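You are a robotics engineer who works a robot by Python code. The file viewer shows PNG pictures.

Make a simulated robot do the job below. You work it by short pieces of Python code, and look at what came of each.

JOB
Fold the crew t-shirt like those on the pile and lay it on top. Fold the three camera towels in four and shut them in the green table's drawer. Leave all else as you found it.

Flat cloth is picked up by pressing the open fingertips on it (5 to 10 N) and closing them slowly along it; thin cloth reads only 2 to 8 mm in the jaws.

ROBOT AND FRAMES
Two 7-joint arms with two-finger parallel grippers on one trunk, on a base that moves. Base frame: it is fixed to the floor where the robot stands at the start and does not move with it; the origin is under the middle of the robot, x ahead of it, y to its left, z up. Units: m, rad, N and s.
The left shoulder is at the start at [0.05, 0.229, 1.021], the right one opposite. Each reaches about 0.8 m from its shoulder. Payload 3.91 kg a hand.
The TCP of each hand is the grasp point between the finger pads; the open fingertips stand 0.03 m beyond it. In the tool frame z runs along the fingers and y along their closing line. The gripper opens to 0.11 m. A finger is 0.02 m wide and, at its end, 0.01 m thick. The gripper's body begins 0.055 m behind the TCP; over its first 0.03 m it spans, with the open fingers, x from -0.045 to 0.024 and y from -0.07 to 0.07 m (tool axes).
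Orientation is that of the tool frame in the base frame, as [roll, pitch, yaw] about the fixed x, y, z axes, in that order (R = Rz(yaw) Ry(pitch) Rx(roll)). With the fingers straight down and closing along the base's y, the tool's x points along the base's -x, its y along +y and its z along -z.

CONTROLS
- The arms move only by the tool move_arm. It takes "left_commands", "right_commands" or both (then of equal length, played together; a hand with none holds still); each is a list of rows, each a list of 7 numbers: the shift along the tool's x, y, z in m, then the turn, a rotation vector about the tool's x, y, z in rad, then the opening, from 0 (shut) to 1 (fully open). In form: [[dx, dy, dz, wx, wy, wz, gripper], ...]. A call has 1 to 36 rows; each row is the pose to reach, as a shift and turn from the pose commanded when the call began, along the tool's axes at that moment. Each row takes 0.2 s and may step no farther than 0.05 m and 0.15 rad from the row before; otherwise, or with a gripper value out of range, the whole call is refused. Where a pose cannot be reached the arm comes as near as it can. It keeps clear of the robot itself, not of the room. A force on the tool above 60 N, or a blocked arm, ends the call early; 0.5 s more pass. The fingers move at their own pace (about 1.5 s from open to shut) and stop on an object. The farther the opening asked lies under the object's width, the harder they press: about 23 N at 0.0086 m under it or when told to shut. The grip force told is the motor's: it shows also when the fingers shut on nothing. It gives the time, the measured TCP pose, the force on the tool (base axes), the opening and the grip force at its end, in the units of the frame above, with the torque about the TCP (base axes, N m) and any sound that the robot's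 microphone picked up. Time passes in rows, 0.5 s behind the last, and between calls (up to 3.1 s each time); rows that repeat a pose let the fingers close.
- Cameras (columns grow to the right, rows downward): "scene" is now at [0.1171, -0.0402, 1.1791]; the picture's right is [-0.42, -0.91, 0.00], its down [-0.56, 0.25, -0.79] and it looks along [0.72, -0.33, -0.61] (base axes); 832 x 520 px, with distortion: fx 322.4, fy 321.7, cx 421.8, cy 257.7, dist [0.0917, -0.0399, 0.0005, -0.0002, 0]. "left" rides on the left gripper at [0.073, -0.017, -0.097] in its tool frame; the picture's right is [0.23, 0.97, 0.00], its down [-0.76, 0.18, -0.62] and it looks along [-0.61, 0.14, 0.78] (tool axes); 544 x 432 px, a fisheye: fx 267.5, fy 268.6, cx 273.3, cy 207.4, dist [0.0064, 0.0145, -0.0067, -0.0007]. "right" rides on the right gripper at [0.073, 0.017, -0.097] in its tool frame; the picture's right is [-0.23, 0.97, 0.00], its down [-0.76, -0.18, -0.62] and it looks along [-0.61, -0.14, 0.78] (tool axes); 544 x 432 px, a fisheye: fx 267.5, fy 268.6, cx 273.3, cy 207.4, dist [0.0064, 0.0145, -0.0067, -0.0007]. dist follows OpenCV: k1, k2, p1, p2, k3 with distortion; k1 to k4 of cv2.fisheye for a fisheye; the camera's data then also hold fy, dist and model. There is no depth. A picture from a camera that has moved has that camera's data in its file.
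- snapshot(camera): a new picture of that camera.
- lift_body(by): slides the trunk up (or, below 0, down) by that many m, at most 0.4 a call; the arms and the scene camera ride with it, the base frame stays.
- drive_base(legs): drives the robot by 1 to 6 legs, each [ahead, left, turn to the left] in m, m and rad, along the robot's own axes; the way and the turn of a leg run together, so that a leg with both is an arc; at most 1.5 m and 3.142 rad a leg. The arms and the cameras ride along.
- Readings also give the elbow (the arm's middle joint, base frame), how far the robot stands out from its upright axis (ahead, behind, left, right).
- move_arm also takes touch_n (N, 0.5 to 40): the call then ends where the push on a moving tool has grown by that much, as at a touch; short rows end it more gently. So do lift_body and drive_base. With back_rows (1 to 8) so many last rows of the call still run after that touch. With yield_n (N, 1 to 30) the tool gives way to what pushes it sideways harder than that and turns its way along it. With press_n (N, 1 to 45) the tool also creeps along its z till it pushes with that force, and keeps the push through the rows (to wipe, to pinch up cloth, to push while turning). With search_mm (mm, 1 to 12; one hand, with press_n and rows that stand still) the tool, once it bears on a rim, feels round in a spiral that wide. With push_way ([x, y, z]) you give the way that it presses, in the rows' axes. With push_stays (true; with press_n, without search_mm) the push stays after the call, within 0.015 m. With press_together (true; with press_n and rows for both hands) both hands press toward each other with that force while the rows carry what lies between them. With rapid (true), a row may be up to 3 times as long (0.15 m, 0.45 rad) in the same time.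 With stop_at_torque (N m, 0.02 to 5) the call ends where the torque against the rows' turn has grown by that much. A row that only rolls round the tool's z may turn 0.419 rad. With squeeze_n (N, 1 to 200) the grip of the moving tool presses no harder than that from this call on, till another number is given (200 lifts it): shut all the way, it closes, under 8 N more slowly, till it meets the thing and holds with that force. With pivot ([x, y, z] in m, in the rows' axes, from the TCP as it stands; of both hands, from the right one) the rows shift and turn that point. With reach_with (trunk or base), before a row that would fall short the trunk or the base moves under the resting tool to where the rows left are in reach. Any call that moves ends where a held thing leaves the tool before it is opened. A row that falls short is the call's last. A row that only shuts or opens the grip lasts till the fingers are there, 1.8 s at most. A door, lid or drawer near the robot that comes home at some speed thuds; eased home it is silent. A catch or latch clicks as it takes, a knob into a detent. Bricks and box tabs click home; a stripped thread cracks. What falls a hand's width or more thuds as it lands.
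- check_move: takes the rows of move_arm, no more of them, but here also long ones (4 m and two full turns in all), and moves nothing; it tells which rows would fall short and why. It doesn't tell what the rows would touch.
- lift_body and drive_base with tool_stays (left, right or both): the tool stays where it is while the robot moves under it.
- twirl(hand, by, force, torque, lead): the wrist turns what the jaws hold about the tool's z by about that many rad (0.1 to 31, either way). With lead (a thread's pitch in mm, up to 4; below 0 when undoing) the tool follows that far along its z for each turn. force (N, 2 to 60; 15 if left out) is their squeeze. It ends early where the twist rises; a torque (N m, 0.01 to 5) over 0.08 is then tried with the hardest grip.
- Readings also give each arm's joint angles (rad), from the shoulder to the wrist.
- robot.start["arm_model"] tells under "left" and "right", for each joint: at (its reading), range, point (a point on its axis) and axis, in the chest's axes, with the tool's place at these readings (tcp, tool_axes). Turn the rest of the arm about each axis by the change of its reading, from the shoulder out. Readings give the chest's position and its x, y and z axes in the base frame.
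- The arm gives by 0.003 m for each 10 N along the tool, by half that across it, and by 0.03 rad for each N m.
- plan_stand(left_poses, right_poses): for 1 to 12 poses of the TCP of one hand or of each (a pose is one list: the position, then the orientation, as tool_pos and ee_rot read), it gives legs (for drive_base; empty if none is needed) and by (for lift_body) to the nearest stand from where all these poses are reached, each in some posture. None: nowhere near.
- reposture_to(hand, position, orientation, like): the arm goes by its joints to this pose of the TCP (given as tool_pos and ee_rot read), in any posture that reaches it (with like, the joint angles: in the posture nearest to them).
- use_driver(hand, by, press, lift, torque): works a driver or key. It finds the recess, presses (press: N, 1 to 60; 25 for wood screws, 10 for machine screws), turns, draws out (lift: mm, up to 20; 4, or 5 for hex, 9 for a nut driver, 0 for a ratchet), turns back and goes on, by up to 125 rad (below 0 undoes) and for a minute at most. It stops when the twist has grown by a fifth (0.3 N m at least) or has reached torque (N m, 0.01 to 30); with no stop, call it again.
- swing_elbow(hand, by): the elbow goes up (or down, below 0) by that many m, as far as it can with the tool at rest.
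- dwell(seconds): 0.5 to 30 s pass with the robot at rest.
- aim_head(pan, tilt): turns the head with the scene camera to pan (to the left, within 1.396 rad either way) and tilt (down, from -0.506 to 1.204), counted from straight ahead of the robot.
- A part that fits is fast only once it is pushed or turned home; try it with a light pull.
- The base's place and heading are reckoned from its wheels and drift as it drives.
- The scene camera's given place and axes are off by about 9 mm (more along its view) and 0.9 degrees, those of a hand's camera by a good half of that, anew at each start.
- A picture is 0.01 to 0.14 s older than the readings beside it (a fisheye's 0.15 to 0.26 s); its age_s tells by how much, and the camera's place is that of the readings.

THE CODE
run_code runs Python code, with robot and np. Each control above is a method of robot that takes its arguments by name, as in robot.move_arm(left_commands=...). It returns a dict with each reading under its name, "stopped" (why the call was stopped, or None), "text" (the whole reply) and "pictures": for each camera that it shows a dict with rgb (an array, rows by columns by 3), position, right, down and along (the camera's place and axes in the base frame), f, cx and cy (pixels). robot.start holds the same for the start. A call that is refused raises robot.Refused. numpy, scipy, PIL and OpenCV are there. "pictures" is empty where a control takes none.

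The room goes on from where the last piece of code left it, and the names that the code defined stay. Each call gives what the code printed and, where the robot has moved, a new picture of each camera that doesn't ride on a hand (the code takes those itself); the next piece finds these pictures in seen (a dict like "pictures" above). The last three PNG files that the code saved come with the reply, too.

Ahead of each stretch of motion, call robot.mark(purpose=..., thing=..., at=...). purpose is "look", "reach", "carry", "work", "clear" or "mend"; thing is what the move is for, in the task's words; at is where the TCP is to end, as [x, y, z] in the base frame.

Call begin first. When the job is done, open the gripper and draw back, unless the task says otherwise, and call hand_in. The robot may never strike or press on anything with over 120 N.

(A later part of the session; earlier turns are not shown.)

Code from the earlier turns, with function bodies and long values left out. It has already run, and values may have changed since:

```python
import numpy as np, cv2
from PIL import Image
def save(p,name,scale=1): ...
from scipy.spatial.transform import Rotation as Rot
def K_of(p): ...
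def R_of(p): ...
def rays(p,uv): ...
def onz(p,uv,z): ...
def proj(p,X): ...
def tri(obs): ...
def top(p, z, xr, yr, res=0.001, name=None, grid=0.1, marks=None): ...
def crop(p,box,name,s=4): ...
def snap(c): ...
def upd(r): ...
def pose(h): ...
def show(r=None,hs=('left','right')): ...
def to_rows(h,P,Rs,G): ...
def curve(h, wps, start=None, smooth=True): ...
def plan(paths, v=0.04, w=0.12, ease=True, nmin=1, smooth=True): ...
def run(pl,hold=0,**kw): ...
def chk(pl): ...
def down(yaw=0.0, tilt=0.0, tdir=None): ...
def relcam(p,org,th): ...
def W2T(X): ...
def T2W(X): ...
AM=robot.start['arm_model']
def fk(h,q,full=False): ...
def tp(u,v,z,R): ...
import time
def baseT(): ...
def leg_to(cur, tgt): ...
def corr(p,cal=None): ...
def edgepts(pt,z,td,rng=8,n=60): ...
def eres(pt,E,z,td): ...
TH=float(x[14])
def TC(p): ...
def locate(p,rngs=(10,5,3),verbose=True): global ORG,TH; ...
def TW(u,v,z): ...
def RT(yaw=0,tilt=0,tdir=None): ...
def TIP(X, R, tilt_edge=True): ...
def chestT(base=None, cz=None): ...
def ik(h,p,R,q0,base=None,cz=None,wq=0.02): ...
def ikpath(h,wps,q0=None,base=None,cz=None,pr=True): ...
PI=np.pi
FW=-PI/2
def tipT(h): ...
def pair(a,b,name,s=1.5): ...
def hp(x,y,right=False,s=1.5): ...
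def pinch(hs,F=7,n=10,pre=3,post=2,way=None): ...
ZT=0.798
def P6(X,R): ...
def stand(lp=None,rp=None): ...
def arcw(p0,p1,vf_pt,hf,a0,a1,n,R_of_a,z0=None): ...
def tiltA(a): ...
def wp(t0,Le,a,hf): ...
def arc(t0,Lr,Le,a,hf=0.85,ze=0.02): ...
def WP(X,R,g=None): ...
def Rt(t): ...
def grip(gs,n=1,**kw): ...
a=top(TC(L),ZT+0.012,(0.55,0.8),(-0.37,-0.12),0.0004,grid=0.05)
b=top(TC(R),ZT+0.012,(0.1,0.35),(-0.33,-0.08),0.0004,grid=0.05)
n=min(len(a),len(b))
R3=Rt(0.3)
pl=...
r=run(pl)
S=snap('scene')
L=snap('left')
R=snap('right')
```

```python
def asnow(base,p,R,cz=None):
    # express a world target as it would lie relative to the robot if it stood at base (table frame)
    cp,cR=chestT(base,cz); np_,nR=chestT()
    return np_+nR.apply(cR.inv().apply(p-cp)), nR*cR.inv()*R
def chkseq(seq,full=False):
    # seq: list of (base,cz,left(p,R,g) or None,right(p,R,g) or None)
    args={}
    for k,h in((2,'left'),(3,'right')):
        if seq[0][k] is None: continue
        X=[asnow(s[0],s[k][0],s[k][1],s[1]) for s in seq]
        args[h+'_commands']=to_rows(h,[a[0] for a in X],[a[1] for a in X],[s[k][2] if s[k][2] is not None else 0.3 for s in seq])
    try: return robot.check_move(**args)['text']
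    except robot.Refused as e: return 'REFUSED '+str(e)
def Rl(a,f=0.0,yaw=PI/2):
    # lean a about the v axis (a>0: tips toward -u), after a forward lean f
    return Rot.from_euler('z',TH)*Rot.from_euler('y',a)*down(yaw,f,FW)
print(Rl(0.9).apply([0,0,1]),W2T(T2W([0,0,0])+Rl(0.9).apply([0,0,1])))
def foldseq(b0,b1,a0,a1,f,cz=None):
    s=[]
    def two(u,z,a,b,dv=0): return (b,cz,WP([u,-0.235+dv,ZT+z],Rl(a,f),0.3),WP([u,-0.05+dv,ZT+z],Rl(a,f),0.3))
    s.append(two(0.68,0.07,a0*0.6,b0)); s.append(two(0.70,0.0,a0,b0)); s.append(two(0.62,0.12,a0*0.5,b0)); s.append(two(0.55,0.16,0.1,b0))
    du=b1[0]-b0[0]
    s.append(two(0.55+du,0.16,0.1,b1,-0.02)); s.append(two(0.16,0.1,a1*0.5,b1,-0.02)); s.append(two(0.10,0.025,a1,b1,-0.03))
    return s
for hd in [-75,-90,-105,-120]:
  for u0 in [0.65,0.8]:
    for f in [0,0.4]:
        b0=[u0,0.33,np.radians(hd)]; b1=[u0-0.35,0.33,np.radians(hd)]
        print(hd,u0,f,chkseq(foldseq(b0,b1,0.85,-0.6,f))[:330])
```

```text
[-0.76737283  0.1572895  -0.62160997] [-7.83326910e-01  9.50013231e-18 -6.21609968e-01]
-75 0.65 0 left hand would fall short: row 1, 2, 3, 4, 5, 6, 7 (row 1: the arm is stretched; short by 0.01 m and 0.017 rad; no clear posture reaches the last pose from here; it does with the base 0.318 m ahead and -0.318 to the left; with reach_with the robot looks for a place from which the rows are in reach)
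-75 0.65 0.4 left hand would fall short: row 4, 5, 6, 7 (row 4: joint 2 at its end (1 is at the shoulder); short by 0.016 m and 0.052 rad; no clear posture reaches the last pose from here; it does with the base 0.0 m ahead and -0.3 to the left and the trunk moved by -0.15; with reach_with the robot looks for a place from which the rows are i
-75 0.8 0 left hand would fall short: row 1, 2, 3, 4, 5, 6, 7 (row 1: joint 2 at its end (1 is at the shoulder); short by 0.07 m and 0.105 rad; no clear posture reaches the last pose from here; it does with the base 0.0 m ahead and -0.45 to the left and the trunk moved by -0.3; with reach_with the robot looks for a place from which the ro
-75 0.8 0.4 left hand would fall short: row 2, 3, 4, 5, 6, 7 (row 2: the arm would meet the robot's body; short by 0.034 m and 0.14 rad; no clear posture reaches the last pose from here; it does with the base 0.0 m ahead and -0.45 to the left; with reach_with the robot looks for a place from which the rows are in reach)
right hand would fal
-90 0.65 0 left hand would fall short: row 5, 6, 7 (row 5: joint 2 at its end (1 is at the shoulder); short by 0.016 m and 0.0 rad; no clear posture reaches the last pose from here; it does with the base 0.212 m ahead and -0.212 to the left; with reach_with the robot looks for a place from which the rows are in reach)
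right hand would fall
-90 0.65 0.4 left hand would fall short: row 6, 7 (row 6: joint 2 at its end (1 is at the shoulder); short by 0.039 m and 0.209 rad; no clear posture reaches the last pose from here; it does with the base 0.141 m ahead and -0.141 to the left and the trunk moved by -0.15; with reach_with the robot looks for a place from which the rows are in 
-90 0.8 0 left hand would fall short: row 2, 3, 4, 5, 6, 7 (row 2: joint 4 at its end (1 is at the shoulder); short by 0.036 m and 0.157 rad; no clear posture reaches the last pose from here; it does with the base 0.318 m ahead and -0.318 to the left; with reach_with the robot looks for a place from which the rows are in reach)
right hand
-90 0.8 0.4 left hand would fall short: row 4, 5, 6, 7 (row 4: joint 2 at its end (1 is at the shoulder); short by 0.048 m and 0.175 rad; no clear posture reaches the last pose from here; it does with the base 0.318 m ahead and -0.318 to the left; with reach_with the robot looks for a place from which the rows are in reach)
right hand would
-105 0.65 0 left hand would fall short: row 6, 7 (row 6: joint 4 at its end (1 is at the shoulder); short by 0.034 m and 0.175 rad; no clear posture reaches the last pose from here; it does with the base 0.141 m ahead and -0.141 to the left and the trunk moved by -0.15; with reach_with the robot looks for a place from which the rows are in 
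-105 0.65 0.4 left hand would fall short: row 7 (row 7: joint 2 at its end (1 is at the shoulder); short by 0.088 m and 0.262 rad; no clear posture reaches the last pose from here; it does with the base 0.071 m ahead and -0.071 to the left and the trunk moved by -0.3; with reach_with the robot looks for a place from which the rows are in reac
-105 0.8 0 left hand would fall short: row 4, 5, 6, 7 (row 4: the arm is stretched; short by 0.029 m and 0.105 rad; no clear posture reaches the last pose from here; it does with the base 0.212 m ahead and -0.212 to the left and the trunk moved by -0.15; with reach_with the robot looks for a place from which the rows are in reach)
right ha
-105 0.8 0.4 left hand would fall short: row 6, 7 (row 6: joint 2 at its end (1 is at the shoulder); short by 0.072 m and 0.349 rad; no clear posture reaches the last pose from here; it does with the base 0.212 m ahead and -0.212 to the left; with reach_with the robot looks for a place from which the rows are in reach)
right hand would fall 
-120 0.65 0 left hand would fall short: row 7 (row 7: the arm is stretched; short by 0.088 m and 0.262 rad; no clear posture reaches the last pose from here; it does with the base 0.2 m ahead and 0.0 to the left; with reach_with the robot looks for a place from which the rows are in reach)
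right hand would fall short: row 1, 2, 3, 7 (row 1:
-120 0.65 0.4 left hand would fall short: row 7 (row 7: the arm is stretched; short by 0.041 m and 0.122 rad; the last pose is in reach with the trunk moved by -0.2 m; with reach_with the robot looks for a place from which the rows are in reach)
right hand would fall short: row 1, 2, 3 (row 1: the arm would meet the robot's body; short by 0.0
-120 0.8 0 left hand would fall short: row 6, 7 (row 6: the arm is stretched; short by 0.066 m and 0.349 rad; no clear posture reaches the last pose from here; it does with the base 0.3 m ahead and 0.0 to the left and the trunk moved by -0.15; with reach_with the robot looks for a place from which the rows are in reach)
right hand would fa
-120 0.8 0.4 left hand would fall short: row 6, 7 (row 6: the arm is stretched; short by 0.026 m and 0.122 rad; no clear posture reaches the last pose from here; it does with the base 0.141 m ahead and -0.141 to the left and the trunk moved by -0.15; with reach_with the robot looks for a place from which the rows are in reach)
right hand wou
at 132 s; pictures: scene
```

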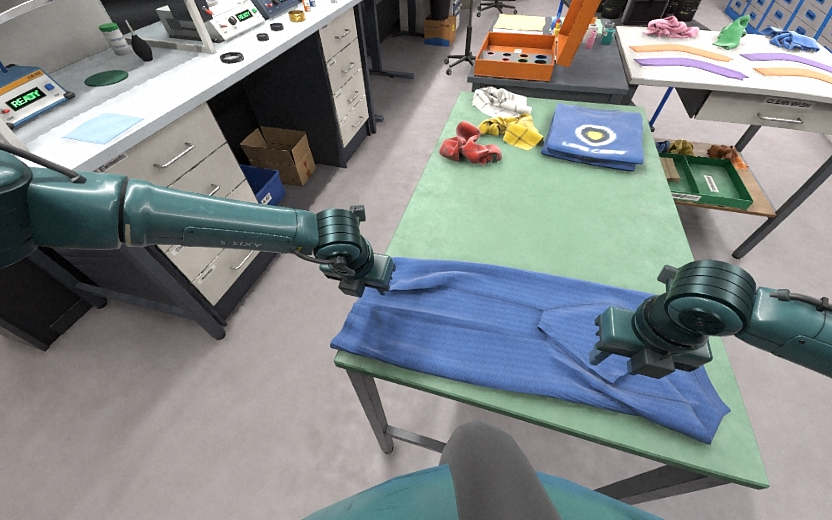

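```python
import itertools, re
def segd(a,b,c,d):
    s=np.linspace(0,1,9)[:,None]; P=a+(b-a)*s; Q=c+(d-c)*s
    return np.linalg.norm(P[:,None]-Q[None],axis=2).min()
def caps(h,q):
    t,Rt_,pts=fk(h,q,True); sh,el,wr=pts[1][0],pts[3][0],pts[5][0]
    x,y,z=Rt_.T
    return [(sh,el,0.065),(el,wr,0.05),(wr,t-0.09*z,0.05),(t-0.08*z-0.045*y-0.01*x,t-0.08*z+0.045*y-0.01*x,0.04),(t-0.06*z,t+0.025*z,0.02),(t-0.12*z,t-0.10*z+0.085*x,0.022)]
def armgap(qL,qR):
    A,B=caps('left',qL),caps('right',qR)
    return min(segd(a[0],a[1],b[0],b[1])-a[2]-b[2] for a in A for b in B)
def margin(h,q):
    rg=np.array(AM[h]['range']); return np.minimum(q-rg[:,0],rg[:,1]-q).min()
qL0=np.array([1.2,0.6,-1.6,1.4,-1.9,1.3,0.8]); qR0=np.array([0.8,0.9,-0.95,1.5,1.0,-1.4,-2.3])
def test(base,cz,wl,wr):
    qL,eL,_=ik('left',wl[0],wl[1],qL0,base,cz); qR,eR,_=ik('right',wr[0],wr[1],qR0,base,cz)
    return max(eL,eR),min(margin('left',qL),margin('right',qR)),armgap(qL,qR),qL,qR
t0=time.time()
for name,u,a,us in [('start',0.71,0.8,[0.7,0.8,0.9,1.0]),('end',0.09,-0.55,[0.3,0.2,0.1,0.0])]:
    res=[]
    for hd,u0,f,cz in itertools.product([-90,-105,-120,-135],us,[0.0,0.35],[1.26,1.15]):
        b=[u0,0.33,np.radians(hd)]; dv=0 if name=='start' else -0.03
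        e,m,g,qL,qR=test(b,cz,WP([u,-0.235+dv,ZT+0.01],Rl(a,f)),WP([u,-0.05+dv,ZT+0.01],Rl(a,f)))
        if e<0.002: res.append((round(min(m,g*5),2),hd,u0,f,cz,round(m,2),round(g,3),qL.round(1).tolist(),qR.round(1).tolist()))
    res.sort(reverse=True); print(name)
    for x_ in res[:12]: print(x_)
print(time.time()-t0)
```

```text
start
(np.float64(0.14), -120, 1.0, 0.0, 1.26, np.float64(0.21), np.float64(0.028), [0.9, 0.2, -1.1, 0.7, -1.4, 0.7, 0.5], [0.9, -0.1, -1.6, 1.0, 0.4, -1.8, -2.4])
(np.float64(0.09), -135, 1.0, 0.0, 1.15, np.float64(0.09), np.float64(0.028), [1.0, 0.8, -1.2, 1.4, -1.7, 0.6, 1.2], [1.1, -0.3, -1.7, 1.1, 0.5, -1.9, -2.5])
(np.float64(0.08), -105, 1.0, 0.35, 1.26, np.float64(0.2), np.float64(0.017), [0.9, -0.2, -1.3, 0.5, -1.9, 0.3, 0.9], [0.8, 0.4, -1.6, 1.6, 0.1, -1.8, -2.2])
(np.float64(0.08), -105, 1.0, 0.35, 1.15, np.float64(0.09), np.float64(0.017), [1.1, 0.0, -1.4, 1.0, -2.2, 0.6, 1.4], [1.3, 0.4, -1.9, 1.9, 0.6, -1.9, -1.9])
(np.float64(0.08), -105, 0.9, 0.35, 1.26, np.float64(0.08), np.float64(0.017), [0.9, 0.2, -1.4, 1.0, -2.2, 0.4, 1.2], [0.8, 0.1, -1.7, 1.5, 0.1, -1.9, -2.1])
(np.float64(0.08), -120, 1.0, 0.35, 1.26, np.float64(0.32), np.float64(0.017), [0.8, 0.3, -1.3, 1.0, -2.5, 0.4, 1.6], [0.8, 0.1, -1.7, 1.4, 0.1, -1.7, -2.3])
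(np.float64(0.08), -120, 1.0, 0.35, 1.15, np.float64(0.08), np.float64(0.017), [1.0, 0.4, -1.3, 1.4, -2.5, 0.7, 1.8], [1.0, 0.2, -1.6, 1.7, 0.2, -1.9, -2.4])
(np.float64(0.08), -120, 0.9, 0.35, 1.26, np.float64(0.22), np.float64(0.017), [0.7, 0.6, -1.2, 1.4, -2.5, 0.4, 1.7], [0.8, -0.1, -1.8, 1.2, 0.1, -1.8, -2.2])
(np.float64(0.08), -135, 1.0, 0.35, 1.15, np.float64(0.23), np.float64(0.017), [0.9, 0.8, -1.2, 1.6, -2.6, 0.7, 2.0], [1.0, -0.1, -1.7, 1.5, 0.2, -1.8, -2.5])
(np.float64(0.07), -90, 0.8, 0.35, 1.26, np.float64(0.07), np.float64(0.017), [0.9, 0.1, -1.3, 0.9, -1.7, 0.5, 0.6], [1.0, -0.0, -2.0, 1.4, 0.7, -1.9, -1.6])
(np.float64(0.07), -135, 1.0, 0.35, 1.26, np.float64(0.07), np.float64(0.017), [0.7, 0.7, -1.1, 1.3, -2.8, 0.5, 2.0], [0.8, -0.1, -1.8, 1.2, 0.1, -1.5, -2.4])
(np.float64(0.07), -135, 0.9, 0.35, 1.15, np.float64(0.07), np.float64(0.017), [0.8, 1.1, -1.2, 1.9, -2.7, 0.6, 2.1], [1.0, -0.3, -1.8, 1.4, 0.3, -1.9, -2.4])
end
(np.float64(0.14), -105, 0.0, 0.0, 1.26, np.float64(0.29), np.float64(0.028), [1.2, 0.1, -1.7, 0.5, -2.0, 1.5, 0.8], [0.7, -0.1, -1.2, 1.1, 1.0, -1.1, -2.4])
(np.float64(0.14), -105, 0.0, 0.0, 1.15, np.float64(0.27), np.float64(0.028), [1.4, 0.3, -1.7, 0.9, -1.9, 1.7, 1.0], [0.8, -0.1, -1.2, 1.4, 1.1, -1.3, -2.2])
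(np.float64(0.14), -120, 0.2, 0.0, 1.15, np.float64(0.15), np.float64(0.028), [1.3, -0.1, -1.7, 0.2, -1.9, 1.7, 0.9], [0.9, 0.1, -1.1, 1.3, 1.3, -1.5, -2.6])
(np.float64(0.14), -120, 0.1, 0.0, 1.26, np.float64(0.22), np.float64(0.028), [1.1, 0.2, -1.7, 0.6, -1.9, 1.6, 1.0], [0.8, -0.2, -1.2, 1.0, 1.1, -1.2, -2.7])
(np.float64(0.14), -120, 0.1, 0.0, 1.15, np.float64(0.22), np.float64(0.028), [1.3, 0.4, -1.7, 1.0, -1.9, 1.8, 1.1], [0.9, -0.1, -1.2, 1.3, 1.2, -1.4, -2.5])
(np.float64(0.13), -135, 0.2, 0.0, 1.15, np.float64(0.13), np.float64(0.028), [1.3, 0.6, -1.6, 1.0, -1.8, 1.8, 1.3], [1.0, -0.3, -1.2, 1.0, 1.3, -1.5, -2.9])
(np.float64(0.1), -105, 0.1, 0.0, 1.15, np.float64(0.2), np.float64(0.02), [1.3, -0.2, -1.7, 0.3, -1.9, 1.7, 0.8], [0.8, 0.2, -1.1, 1.6, 1.2, -1.4, -2.3])
(np.float64(0.08), -105, 0.0, 0.35, 1.26, np.float64(0.41), np.float64(0.016), [1.2, 0.3, -1.8, 1.1, -2.3, 1.4, 1.2], [0.6, 0.0, -1.3, 1.4, 0.5, -0.9, -2.1])
(np.float64(0.08), -120, 0.1, 0.35, 1.26, np.float64(0.41), np.float64(0.017), [1.1, 0.4, -1.8, 1.1, -2.2, 1.5, 1.4], [0.6, 0.0, -1.3, 1.3, 0.8, -0.9, -2.4])
(np.float64(0.08), -120, 0.1, 0.35, 1.15, np.float64(0.27), np.float64(0.017), [1.3, 0.5, -1.7, 1.4, -2.2, 1.7, 1.4], [0.8, 0.0, -1.2, 1.6, 0.8, -1.2, -2.2])
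(np.float64(0.08), -120, 0.0, 0.35, 1.26, np.float64(0.16), np.float64(0.017), [1.1, 0.7, -1.8, 1.4, -2.3, 1.5, 1.4], [0.6, -0.2, -1.4, 1.2, 0.7, -0.9, -2.3])
(np.float64(0.08), -120, 0.0, 0.35, 1.15, np.float64(0.18), np.float64(0.017), [1.3, 0.8, -1.8, 1.7, -2.2, 1.7, 1.3], [0.7, -0.2, -1.3, 1.4, 0.7, -1.2, -2.1])
4.233252286911011
at 132 s; pictures: none, as the robot has not moved
```

```python
def two(u,z,a,b,f=0.0,dv=0,cz=None,g=0.3): return (b,cz,WP([u,-0.235+dv,ZT+z],Rl(a,f),g),WP([u,-0.05+dv,ZT+z],Rl(a,f),g))
def short(t): return ' | '.join(re.sub(r'; short by.*','',l).replace('hand would fall short','') for l in t.split('\n'))
for hd,u0,f in itertools.product([-105,-115,-125],[0.85,0.95],[0.0,0.2]):
    b0=[u0,0.33,np.radians(hd)]; bm=[0.57,0.33,np.radians(hd)]; b1=[0.17,0.33,np.radians(hd)]
    bb=[u0,0.36,np.radians(hd)]
    seq=[two(0.70,0.08,0.4,b0,f),two(0.70,-0.01,0.75,b0,f),two(0.71,0.01,0.75,b0,f),two(0.65,0.09,0.45,b0,f),two(0.58,0.18,0.1,b0,f),two(0.58,0.18,0.1,bm,f),two(0.18,0.18,0.1,b1,f,-0.025),two(0.09,0.025,-0.4,b1,f,-0.03),two(0.05,0.04,-0.4,b1,f,-0.03)]
    g=[test(s[0],1.26,s[2],s[3])[:3] for s in seq]
    print(hd,u0,f,short(chkseq(seq)),'mygap',np.round([x_[2] for x_ in g],2))
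```

```text
-105 0.85 0.0 left : row 5, 6, 8, 9 (row 5: the arm is stretched mygap [0.03 0.03 0.03 0.03 0.02 0.03 0.03 0.01 0.01]
-105 0.85 0.2 left : row 5, 8, 9 (row 5: joint 2 at its end (1 is at the shoulder) mygap [0.02 0.02 0.02 0.02 0.02 0.02 0.02 0.01 0.01]
-105 0.95 0.0 left : row 1, 2, 3, 4, 5, 6, 8, 9 (row 1: joint 4 at its end (1 is at the shoulder) mygap [0.02 0.01 0.02 0.02 0.02 0.03 0.03 0.01 0.01]
-105 0.95 0.2 left : row 4, 5, 6, 8, 9 (row 4: joint 2 at its end (1 is at the shoulder) mygap [0.02 0.02 0.02 0.02 0.01 0.02 0.02 0.01 0.01]
-115 0.85 0.0 left : row 8, 9 (row 8: the arm is stretched | right : row 2, 3 (row 2: the arm would meet the robot's body mygap [0.03 0.03 0.03 0.03 0.03 0.03 0.03 0.02 0.01]
-115 0.85 0.2 every row is in reach mygap [0.02 0.02 0.02 0.02 0.02 0.02 0.02 0.02 0.02]
-115 0.95 0.0 left : row 5, 6, 8, 9 (row 5: the arm is stretched mygap [0.03 0.03 0.03 0.03 0.02 0.03 0.03 0.02 0.01]
-115 0.95 0.2 left : row 5, 6 (row 5: the arm is stretched mygap [0.02 0.02 0.02 0.02 0.03 0.02 0.02 0.02 0.02]
-125 0.85 0.0 right : row 2, 3, 4, 6, 7, 8 (row 2: the arm would meet the robot's body mygap [0.03 0.05 0.05 0.03 0.03 0.04 0.05 0.03 0.03]
-125 0.85 0.2 right : row 2, 3, 6, 7 (row 2: the arm would meet the robot's body mygap [0.02 0.05 0.05 0.02 0.02 0.05 0.05 0.02 0.02]
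-125 0.95 0.0 left : row 5 (row 5: the arm is stretched | right : row 6, 7, 8 (row 6: joint 2 at its end (1 is at the shoulder) mygap [0.03 0.03 0.03 0.03 0.02 0.04 0.05 0.03 0.03]
-125 0.95 0.2 left : row 5 (row 5: joint 4 at its end (1 is at the shoulder) | right : row 6, 7 (row 6: joint 2 at its end (1 is at the shoulder) mygap [0.02 0.02 0.02 0.02 0.02 0.05 0.05 0.02 0.02]
at 132 s; pictures: scene
```

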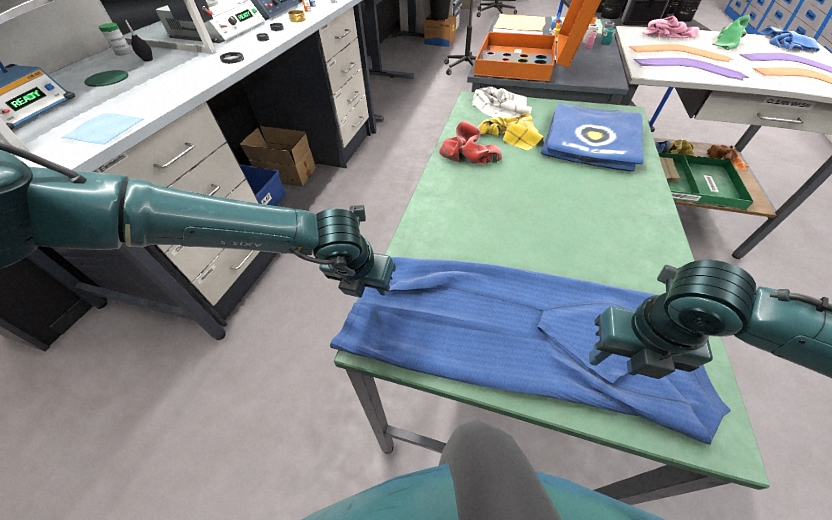

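```python
robot.mark(purpose='reach',thing='crew t-shirt, hem corners',at=list(TIP([0.70,-0.235,ZT+0.01],Rl(0.75,0.2))))
lg=leg_to(baseT(),[0.85,0.335,np.radians(-115)]); print(lg)
r=upd(robot.drive_base(legs=[lg])); show(r)
S=snap('scene'); locate(S,(16,8,4,3)); print(tipT('left'),tipT('right'))
top(TC(S),ZT+0.005,(-0.05,0.8),(-0.45,0.1),0.00075,'t.png',grid=0.05)
L=snap('left'); R=snap('right'); pair(L,R,'h.png')
top(TC(L),ZT+0.005,(0.55,0.8),(-0.35,0.05),0.0004,'t2.png',grid=0.05)
```

```text
[-0.049432892140871876, 0.4332560285375521, -0.6962998171114032]
t 136.2 stopped: None base [1.6597, 0.636, -2.241] chest [1.6612, 0.6372, 1.2625]
  left [1.4462, 0.1761, 0.8965] [-3.14, -0.304, -2.497] F [-0.1, -0.5, 0.2] gap 0.0355 gf 0.0 q [1.48, 0.518, -2.053, 1.658, -2.025, 0.899, 1.119]
  right [1.2237, 0.54, 0.9079] [-3.138, -0.096, -2.499] F [-0.2, -0.1, -0.1] gap 0.0435 gf 0.0 q [0.524, 1.124, -0.97, 2.135, 0.944, -1.424, -1.967]
edges [56, 38, 35, 46] res 0.36 baseT [ 0.844  0.333 -2.039] -> [ 0.843  0.33  -2.017]
[ 0.73085761 -0.17252129  0.86787563] [0.43716916 0.13758501 0.87803833]
at 136 s; pictures: scene, t.png, h.png, t2.png
```

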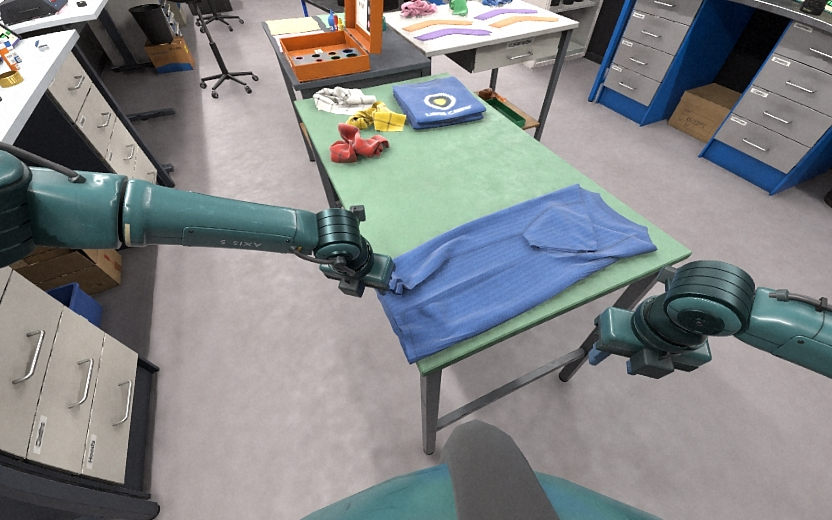

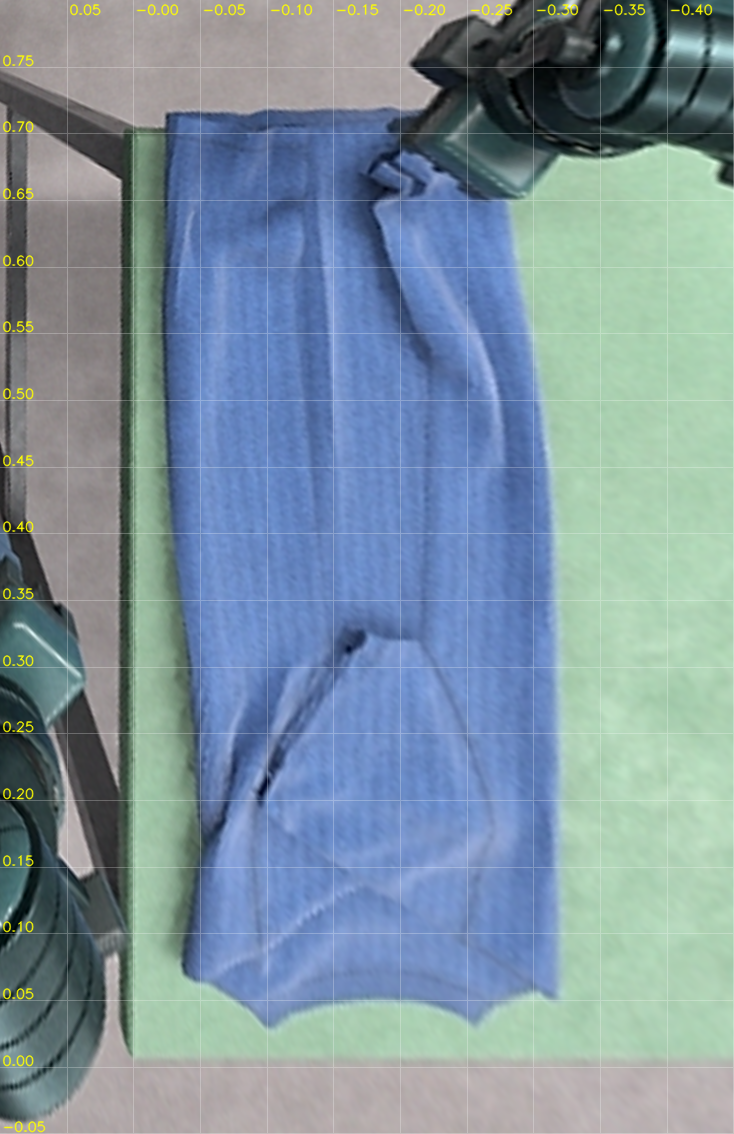

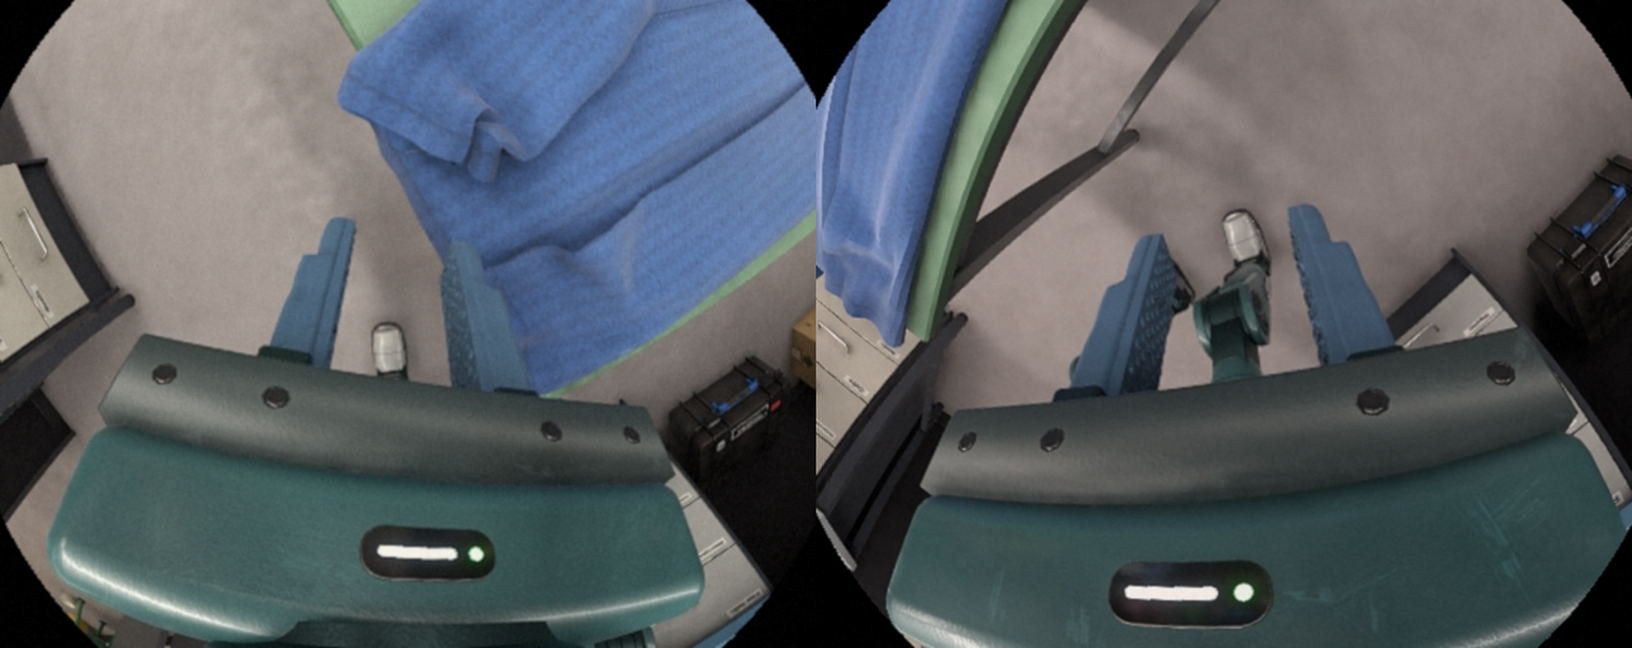

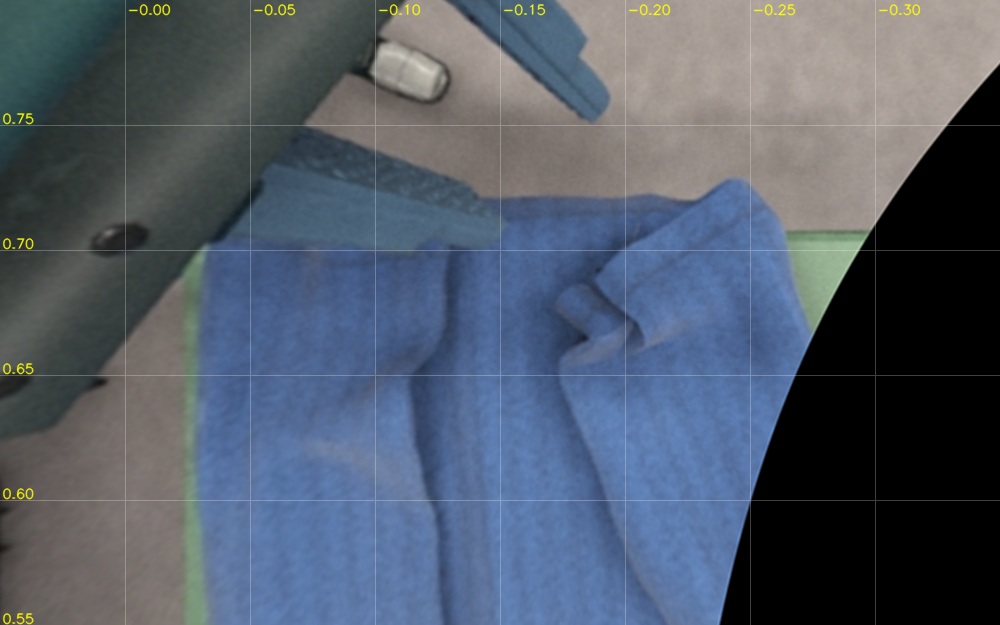

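```python
RL_=Rl(0.75,0.15); RR_=Rl(0.75,0.22); nn=np.array([-np.cos(0.75),0,np.sin(0.75)]); zz=np.array([-np.sin(0.75),0,-np.cos(0.75)])
vL,vR=-0.242,-0.052; G0=0.07
def U2C(u,v,z,g=G0): return np.array([u,v,ZT+z])-nn*g/2
g0=G0/0.11
wl=[WP([0.76,-0.235,ZT+0.06],Rl(0.45,0.2),g0),WP(U2C(0.672,vL,0.02)-0.03*zz,RL_,g0),WP(U2C(0.672,vL,0.02),RL_,g0)]
wr=[WP([0.66,0.03,ZT+0.075],Rl(0.4,0.2),g0),WP(U2C(0.672,vR,0.02)-0.03*zz+[0,0,0.0],RR_,g0),WP(U2C(0.672,vR,0.02),RR_,g0)]
pl=plan({'left':wl,'right':wr},v=0.035); t=chk(pl); print(t)
# lowest fingertip points along the way, against the table top
for h in pl:
    for p,Rq,g in zip(*pl[h]):
        tips=[W2T(p+Rq.apply([0,s_*(g*0.055+0.01),0.03])) for s_ in(-1,1)]
        lo=min(tips,key=lambda a:a[2])
        if lo[2]<ZT+0.03: print(h,lo.round(3))
```

```text
every row is in reach
left [ 0.779 -0.238  0.814]
left [ 0.762 -0.24   0.796]
left [ 0.742 -0.242  0.776]
left [ 0.731 -0.242  0.763]
right [ 0.74  -0.026  0.823]
right [ 0.751 -0.048  0.799]
right [ 0.744 -0.052  0.775]
right [ 0.731 -0.052  0.763]
at 136 s; pictures: scene
```

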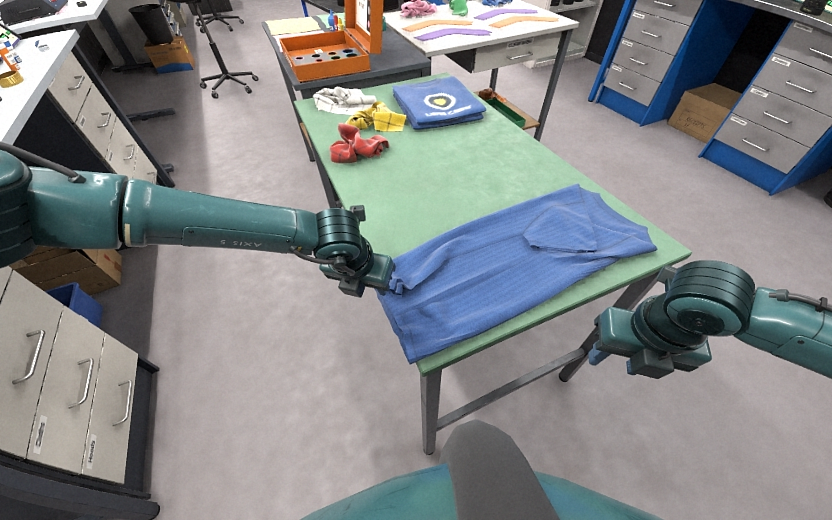

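```python
r=run(pl); show(r)
L=snap('left'); R=snap('right'); pair(L,R,'h0.png')
pl=plan({'left':[WP(U2C(0.672,vL,-0.003),RL_)],'right':[WP(U2C(0.672,vR,-0.003),RR_)]},v=0.004,ease=False)
r=run(pl,touch_n=2); show(r); print(tipT('left')+nn*G0/2,tipT('right')+nn*G0/2)
L=snap('left'); R=snap('right'); pair(L,R,'h.png')
```

```text
t 139.1 stopped: None base [1.6598, 0.6359, -2.241] chest [1.6612, 0.6373, 1.2627]
  left [1.4129, 0.1103, 0.8147] [2.386, -0.11, -1.691] F [-0.2, -0.7, 0.4] gap 0.0698 gf 0.1 q [0.998, 0.572, -1.658, 1.14, -1.354, 0.312, 0.74]
  right [1.454, 0.297, 0.8152] [2.377, -0.159, -1.642] F [0.3, 0.5, 0.0] gap 0.0695 gf 0.1 q [0.799, -0.251, -1.749, 1.038, 0.305, -1.789, -2.18]
STOPPED stopped in row 5 (right hand): the force on the tool changed by as much as was asked; the commanded pose now lies on the row's line, as far along as the tool got
t 140.8 stopped: stopped in row 5 (right hand): the force on the tool changed by as much as was asked; the commanded pose now lies on the row's line, as far along as the tool got base [1.6598, 0.6359, -2.241] chest [1.6619, 0.6376, 1.2625]
  left [1.4122, 0.1105, 0.8018] [2.384, -0.112, -1.691] F [-0.1, -0.3, 0.6] gap 0.0698 gf 0.1 q [0.955, 0.545, -1.614, 1.084, -1.318, 0.319, 0.66]
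  right [1.455, 0.2976, 0.8026] [2.374, -0.159, -1.642] F [-0.1, 0.1, 2.1] gap 0.07 gf 0.8 q [0.778, -0.269, -1.761, 0.979, 0.295, -1.751, -2.176]
[ 0.67215889 -0.2416962   0.80399914] [ 0.67257408 -0.05175358  0.80514213]
at 141 s; pictures: scene, h0.png, h.png
```

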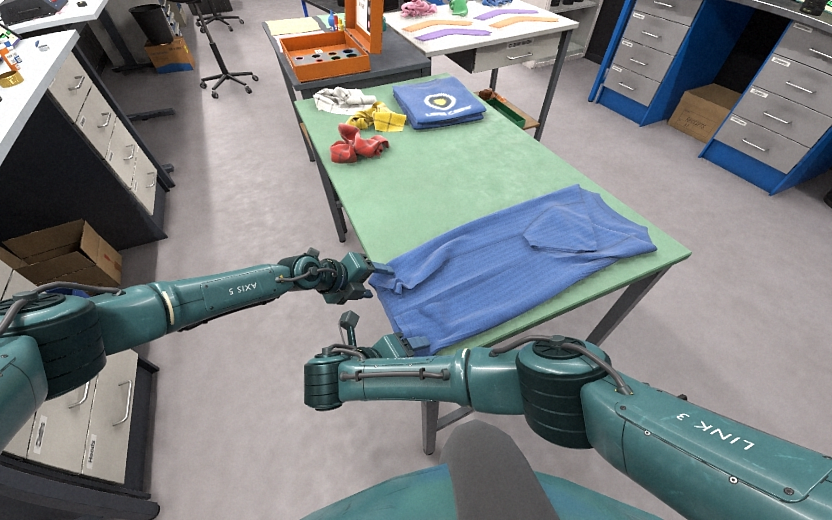

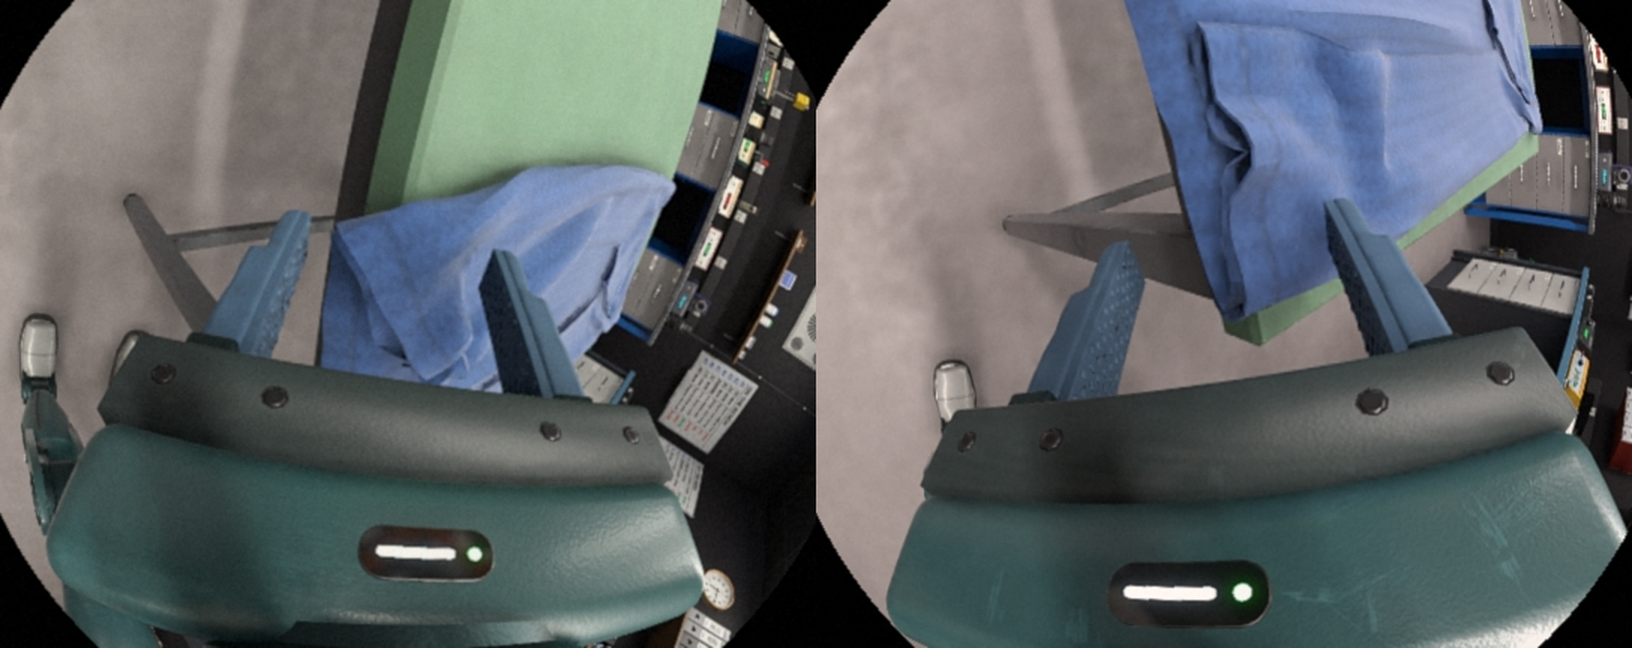

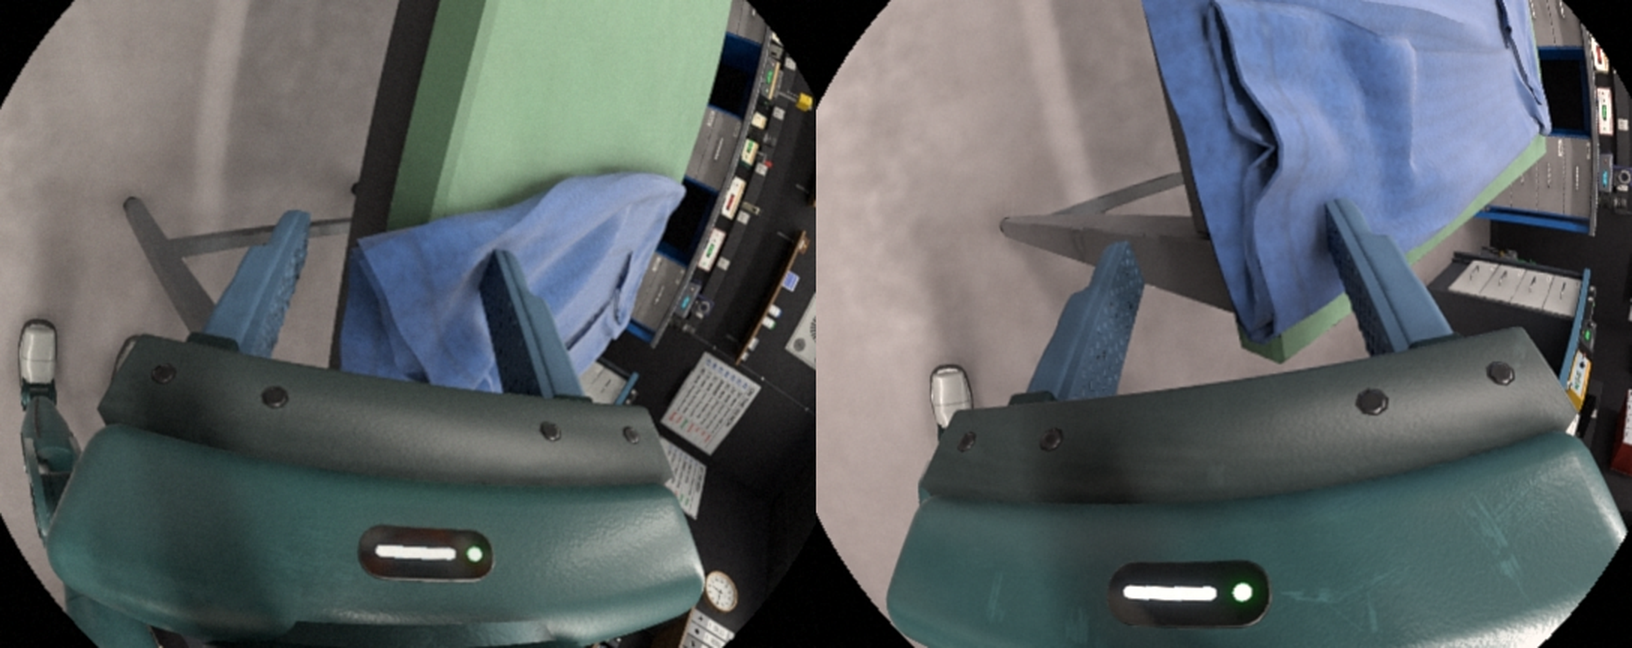

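```python
robot.mark(purpose='work',thing='crew t-shirt: slide the hem over the edge and take it',at=list(TIP([0.71,-0.242,ZT+0.006],RL_)))
pl=plan({'left':[WP(U2C(0.673,vL,0.0035),RL_),WP(U2C(0.696,vL,0.0035),RL_)],'right':[WP(U2C(0.673,vR,0.006),RR_),WP(U2C(0.696,vR,0.006),RR_)]},v=0.005)
r=run(pl); show(r); print(tipT('left')+nn*G0/2,tipT('right')+nn*G0/2)
L=snap('left'); R=snap('right'); pair(L,R,'h.png')
S=snap('scene'); top(TC(S),ZT+0.005,(-0.05,0.8),(-0.45,0.1),0.00075,'t.png',grid=0.05)
```

```text
t 142.6 stopped: None base [1.6598, 0.6359, -2.241] chest [1.6617, 0.6376, 1.2626]
  left [1.4346, 0.105, 0.8002] [2.384, -0.112, -1.691] F [-0.8, -0.1, 1.1] gap 0.07 gf 0.2 q [0.927, 0.606, -1.585, 1.126, -1.295, 0.325, 0.604]
  right [1.4765, 0.2925, 0.8025] [2.382, -0.162, -1.646] F [-1.1, 0.0, 2.9] gap 0.07 gf 1.0 q [0.759, -0.335, -1.761, 0.909, 0.291, -1.744, -2.173]
[ 0.69522086 -0.24209065  0.80239914] [ 0.69482861 -0.05194134  0.80488868]
at 143 s; pictures: scene, h.png, t.png
```

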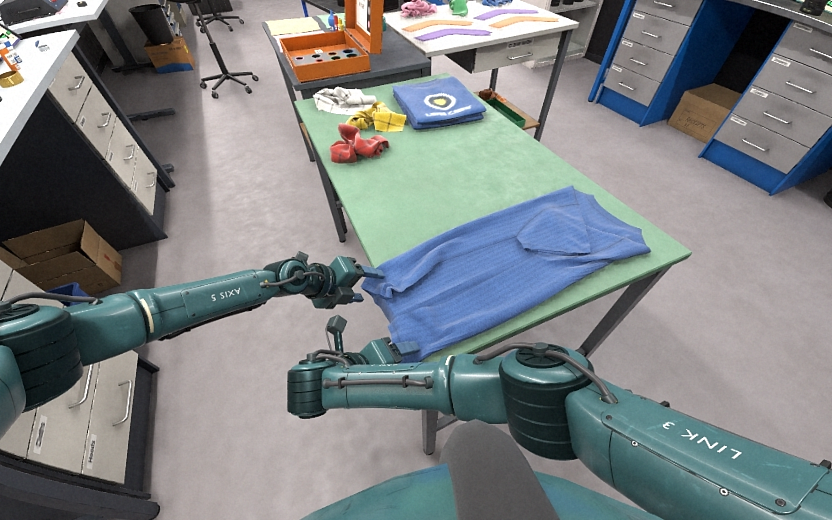

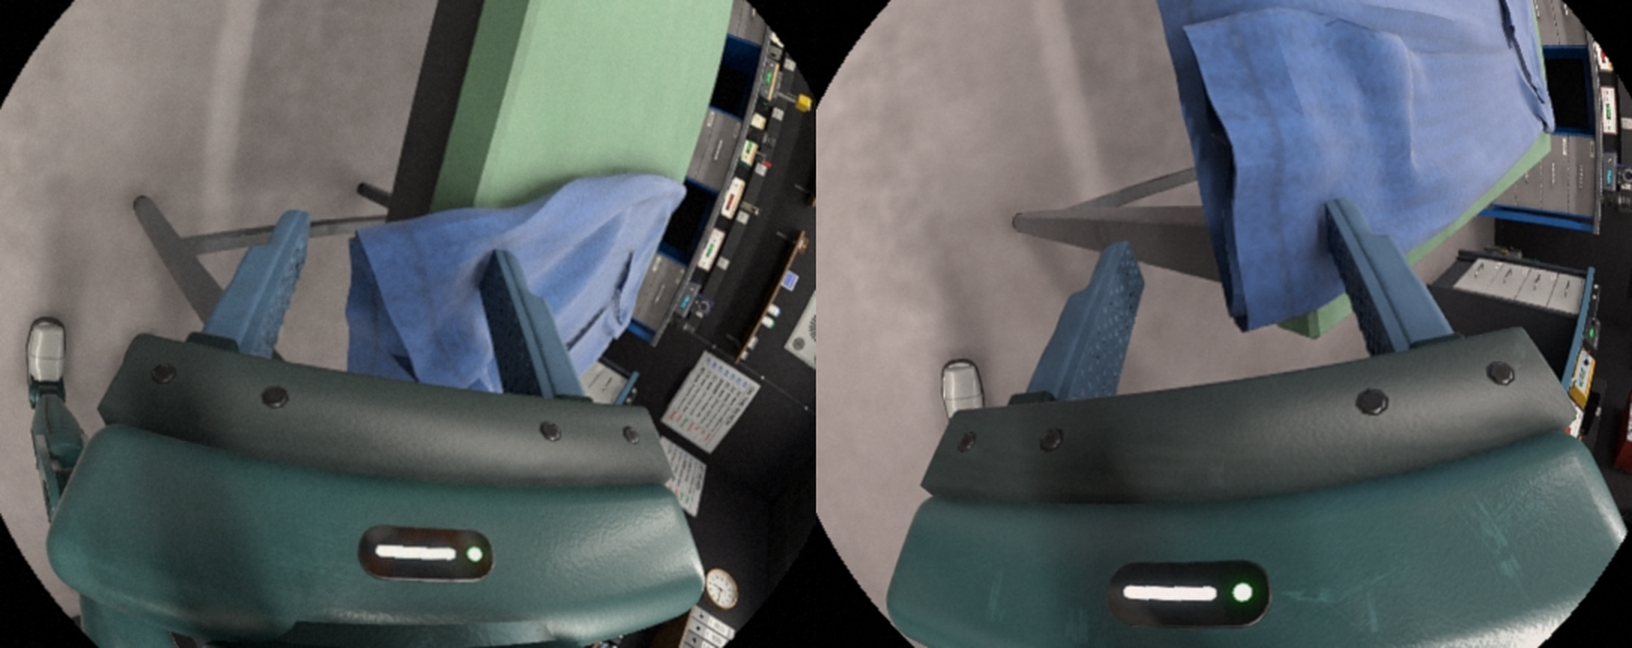

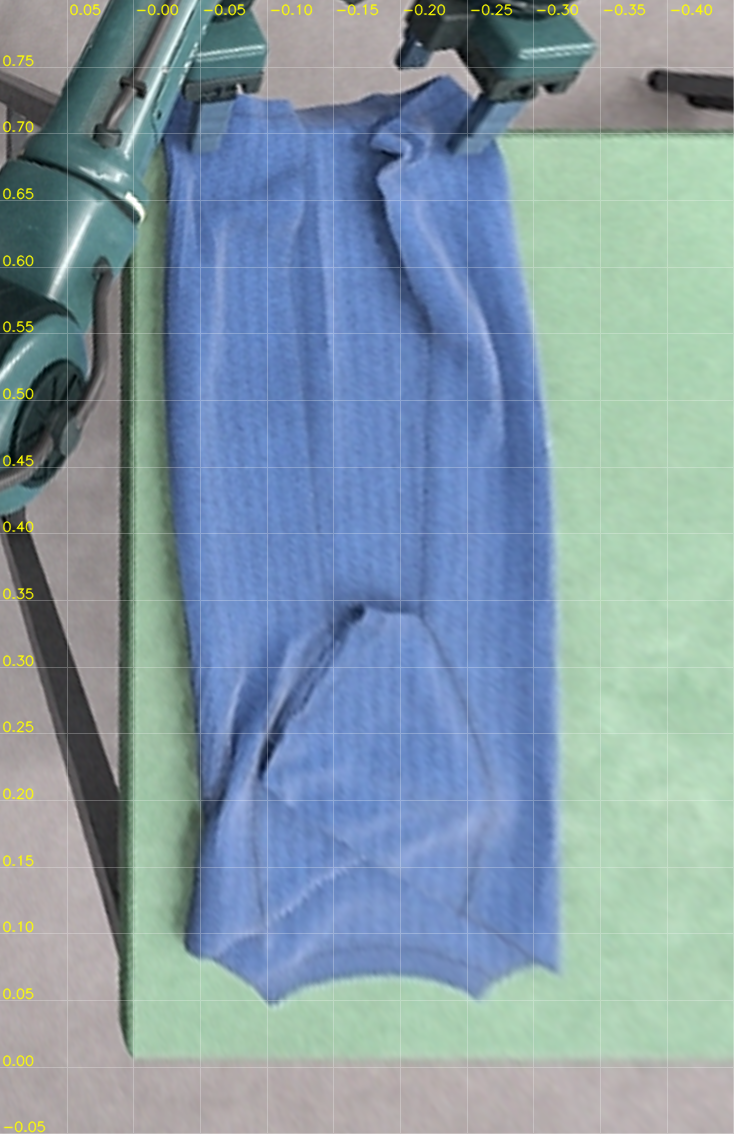

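```python
vL=-0.236
pl=plan({'left':[WP([0.714,-0.239,ZT-0.006],RL_,0.3),WP([0.711,vL,ZT+0.006],RL_,0)],'right':[WP([0.714,vR,ZT-0.006],RR_,0.3),WP([0.711,vR,ZT+0.006],RR_,0)]},v=0.006,ease=False)
print(chk(pl)); r=run(pl,hold=3); show(r)
L=snap('left'); R=snap('right'); pair(L,R,'h.png')
```

```text
every row is in reach
t 144.9 stopped: None base [1.6598, 0.6359, -2.241] chest [1.6618, 0.6373, 1.2626]
  left [1.427, 0.1126, 0.8253] [2.391, -0.103, -1.695] F [-0.1, -0.6, 0.5] gap 0.0075 gf 18.0 q [1.028, 0.632, -1.693, 1.227, -1.395, 0.307, 0.81]
  right [1.4685, 0.2938, 0.8244] [2.383, -0.159, -1.644] F [0.5, 0.0, -0.1] gap 0.0045 gf 22.5 q [0.799, -0.281, -1.737, 1.037, 0.307, -1.815, -2.18]
at 145 s; pictures: scene, h.png
```

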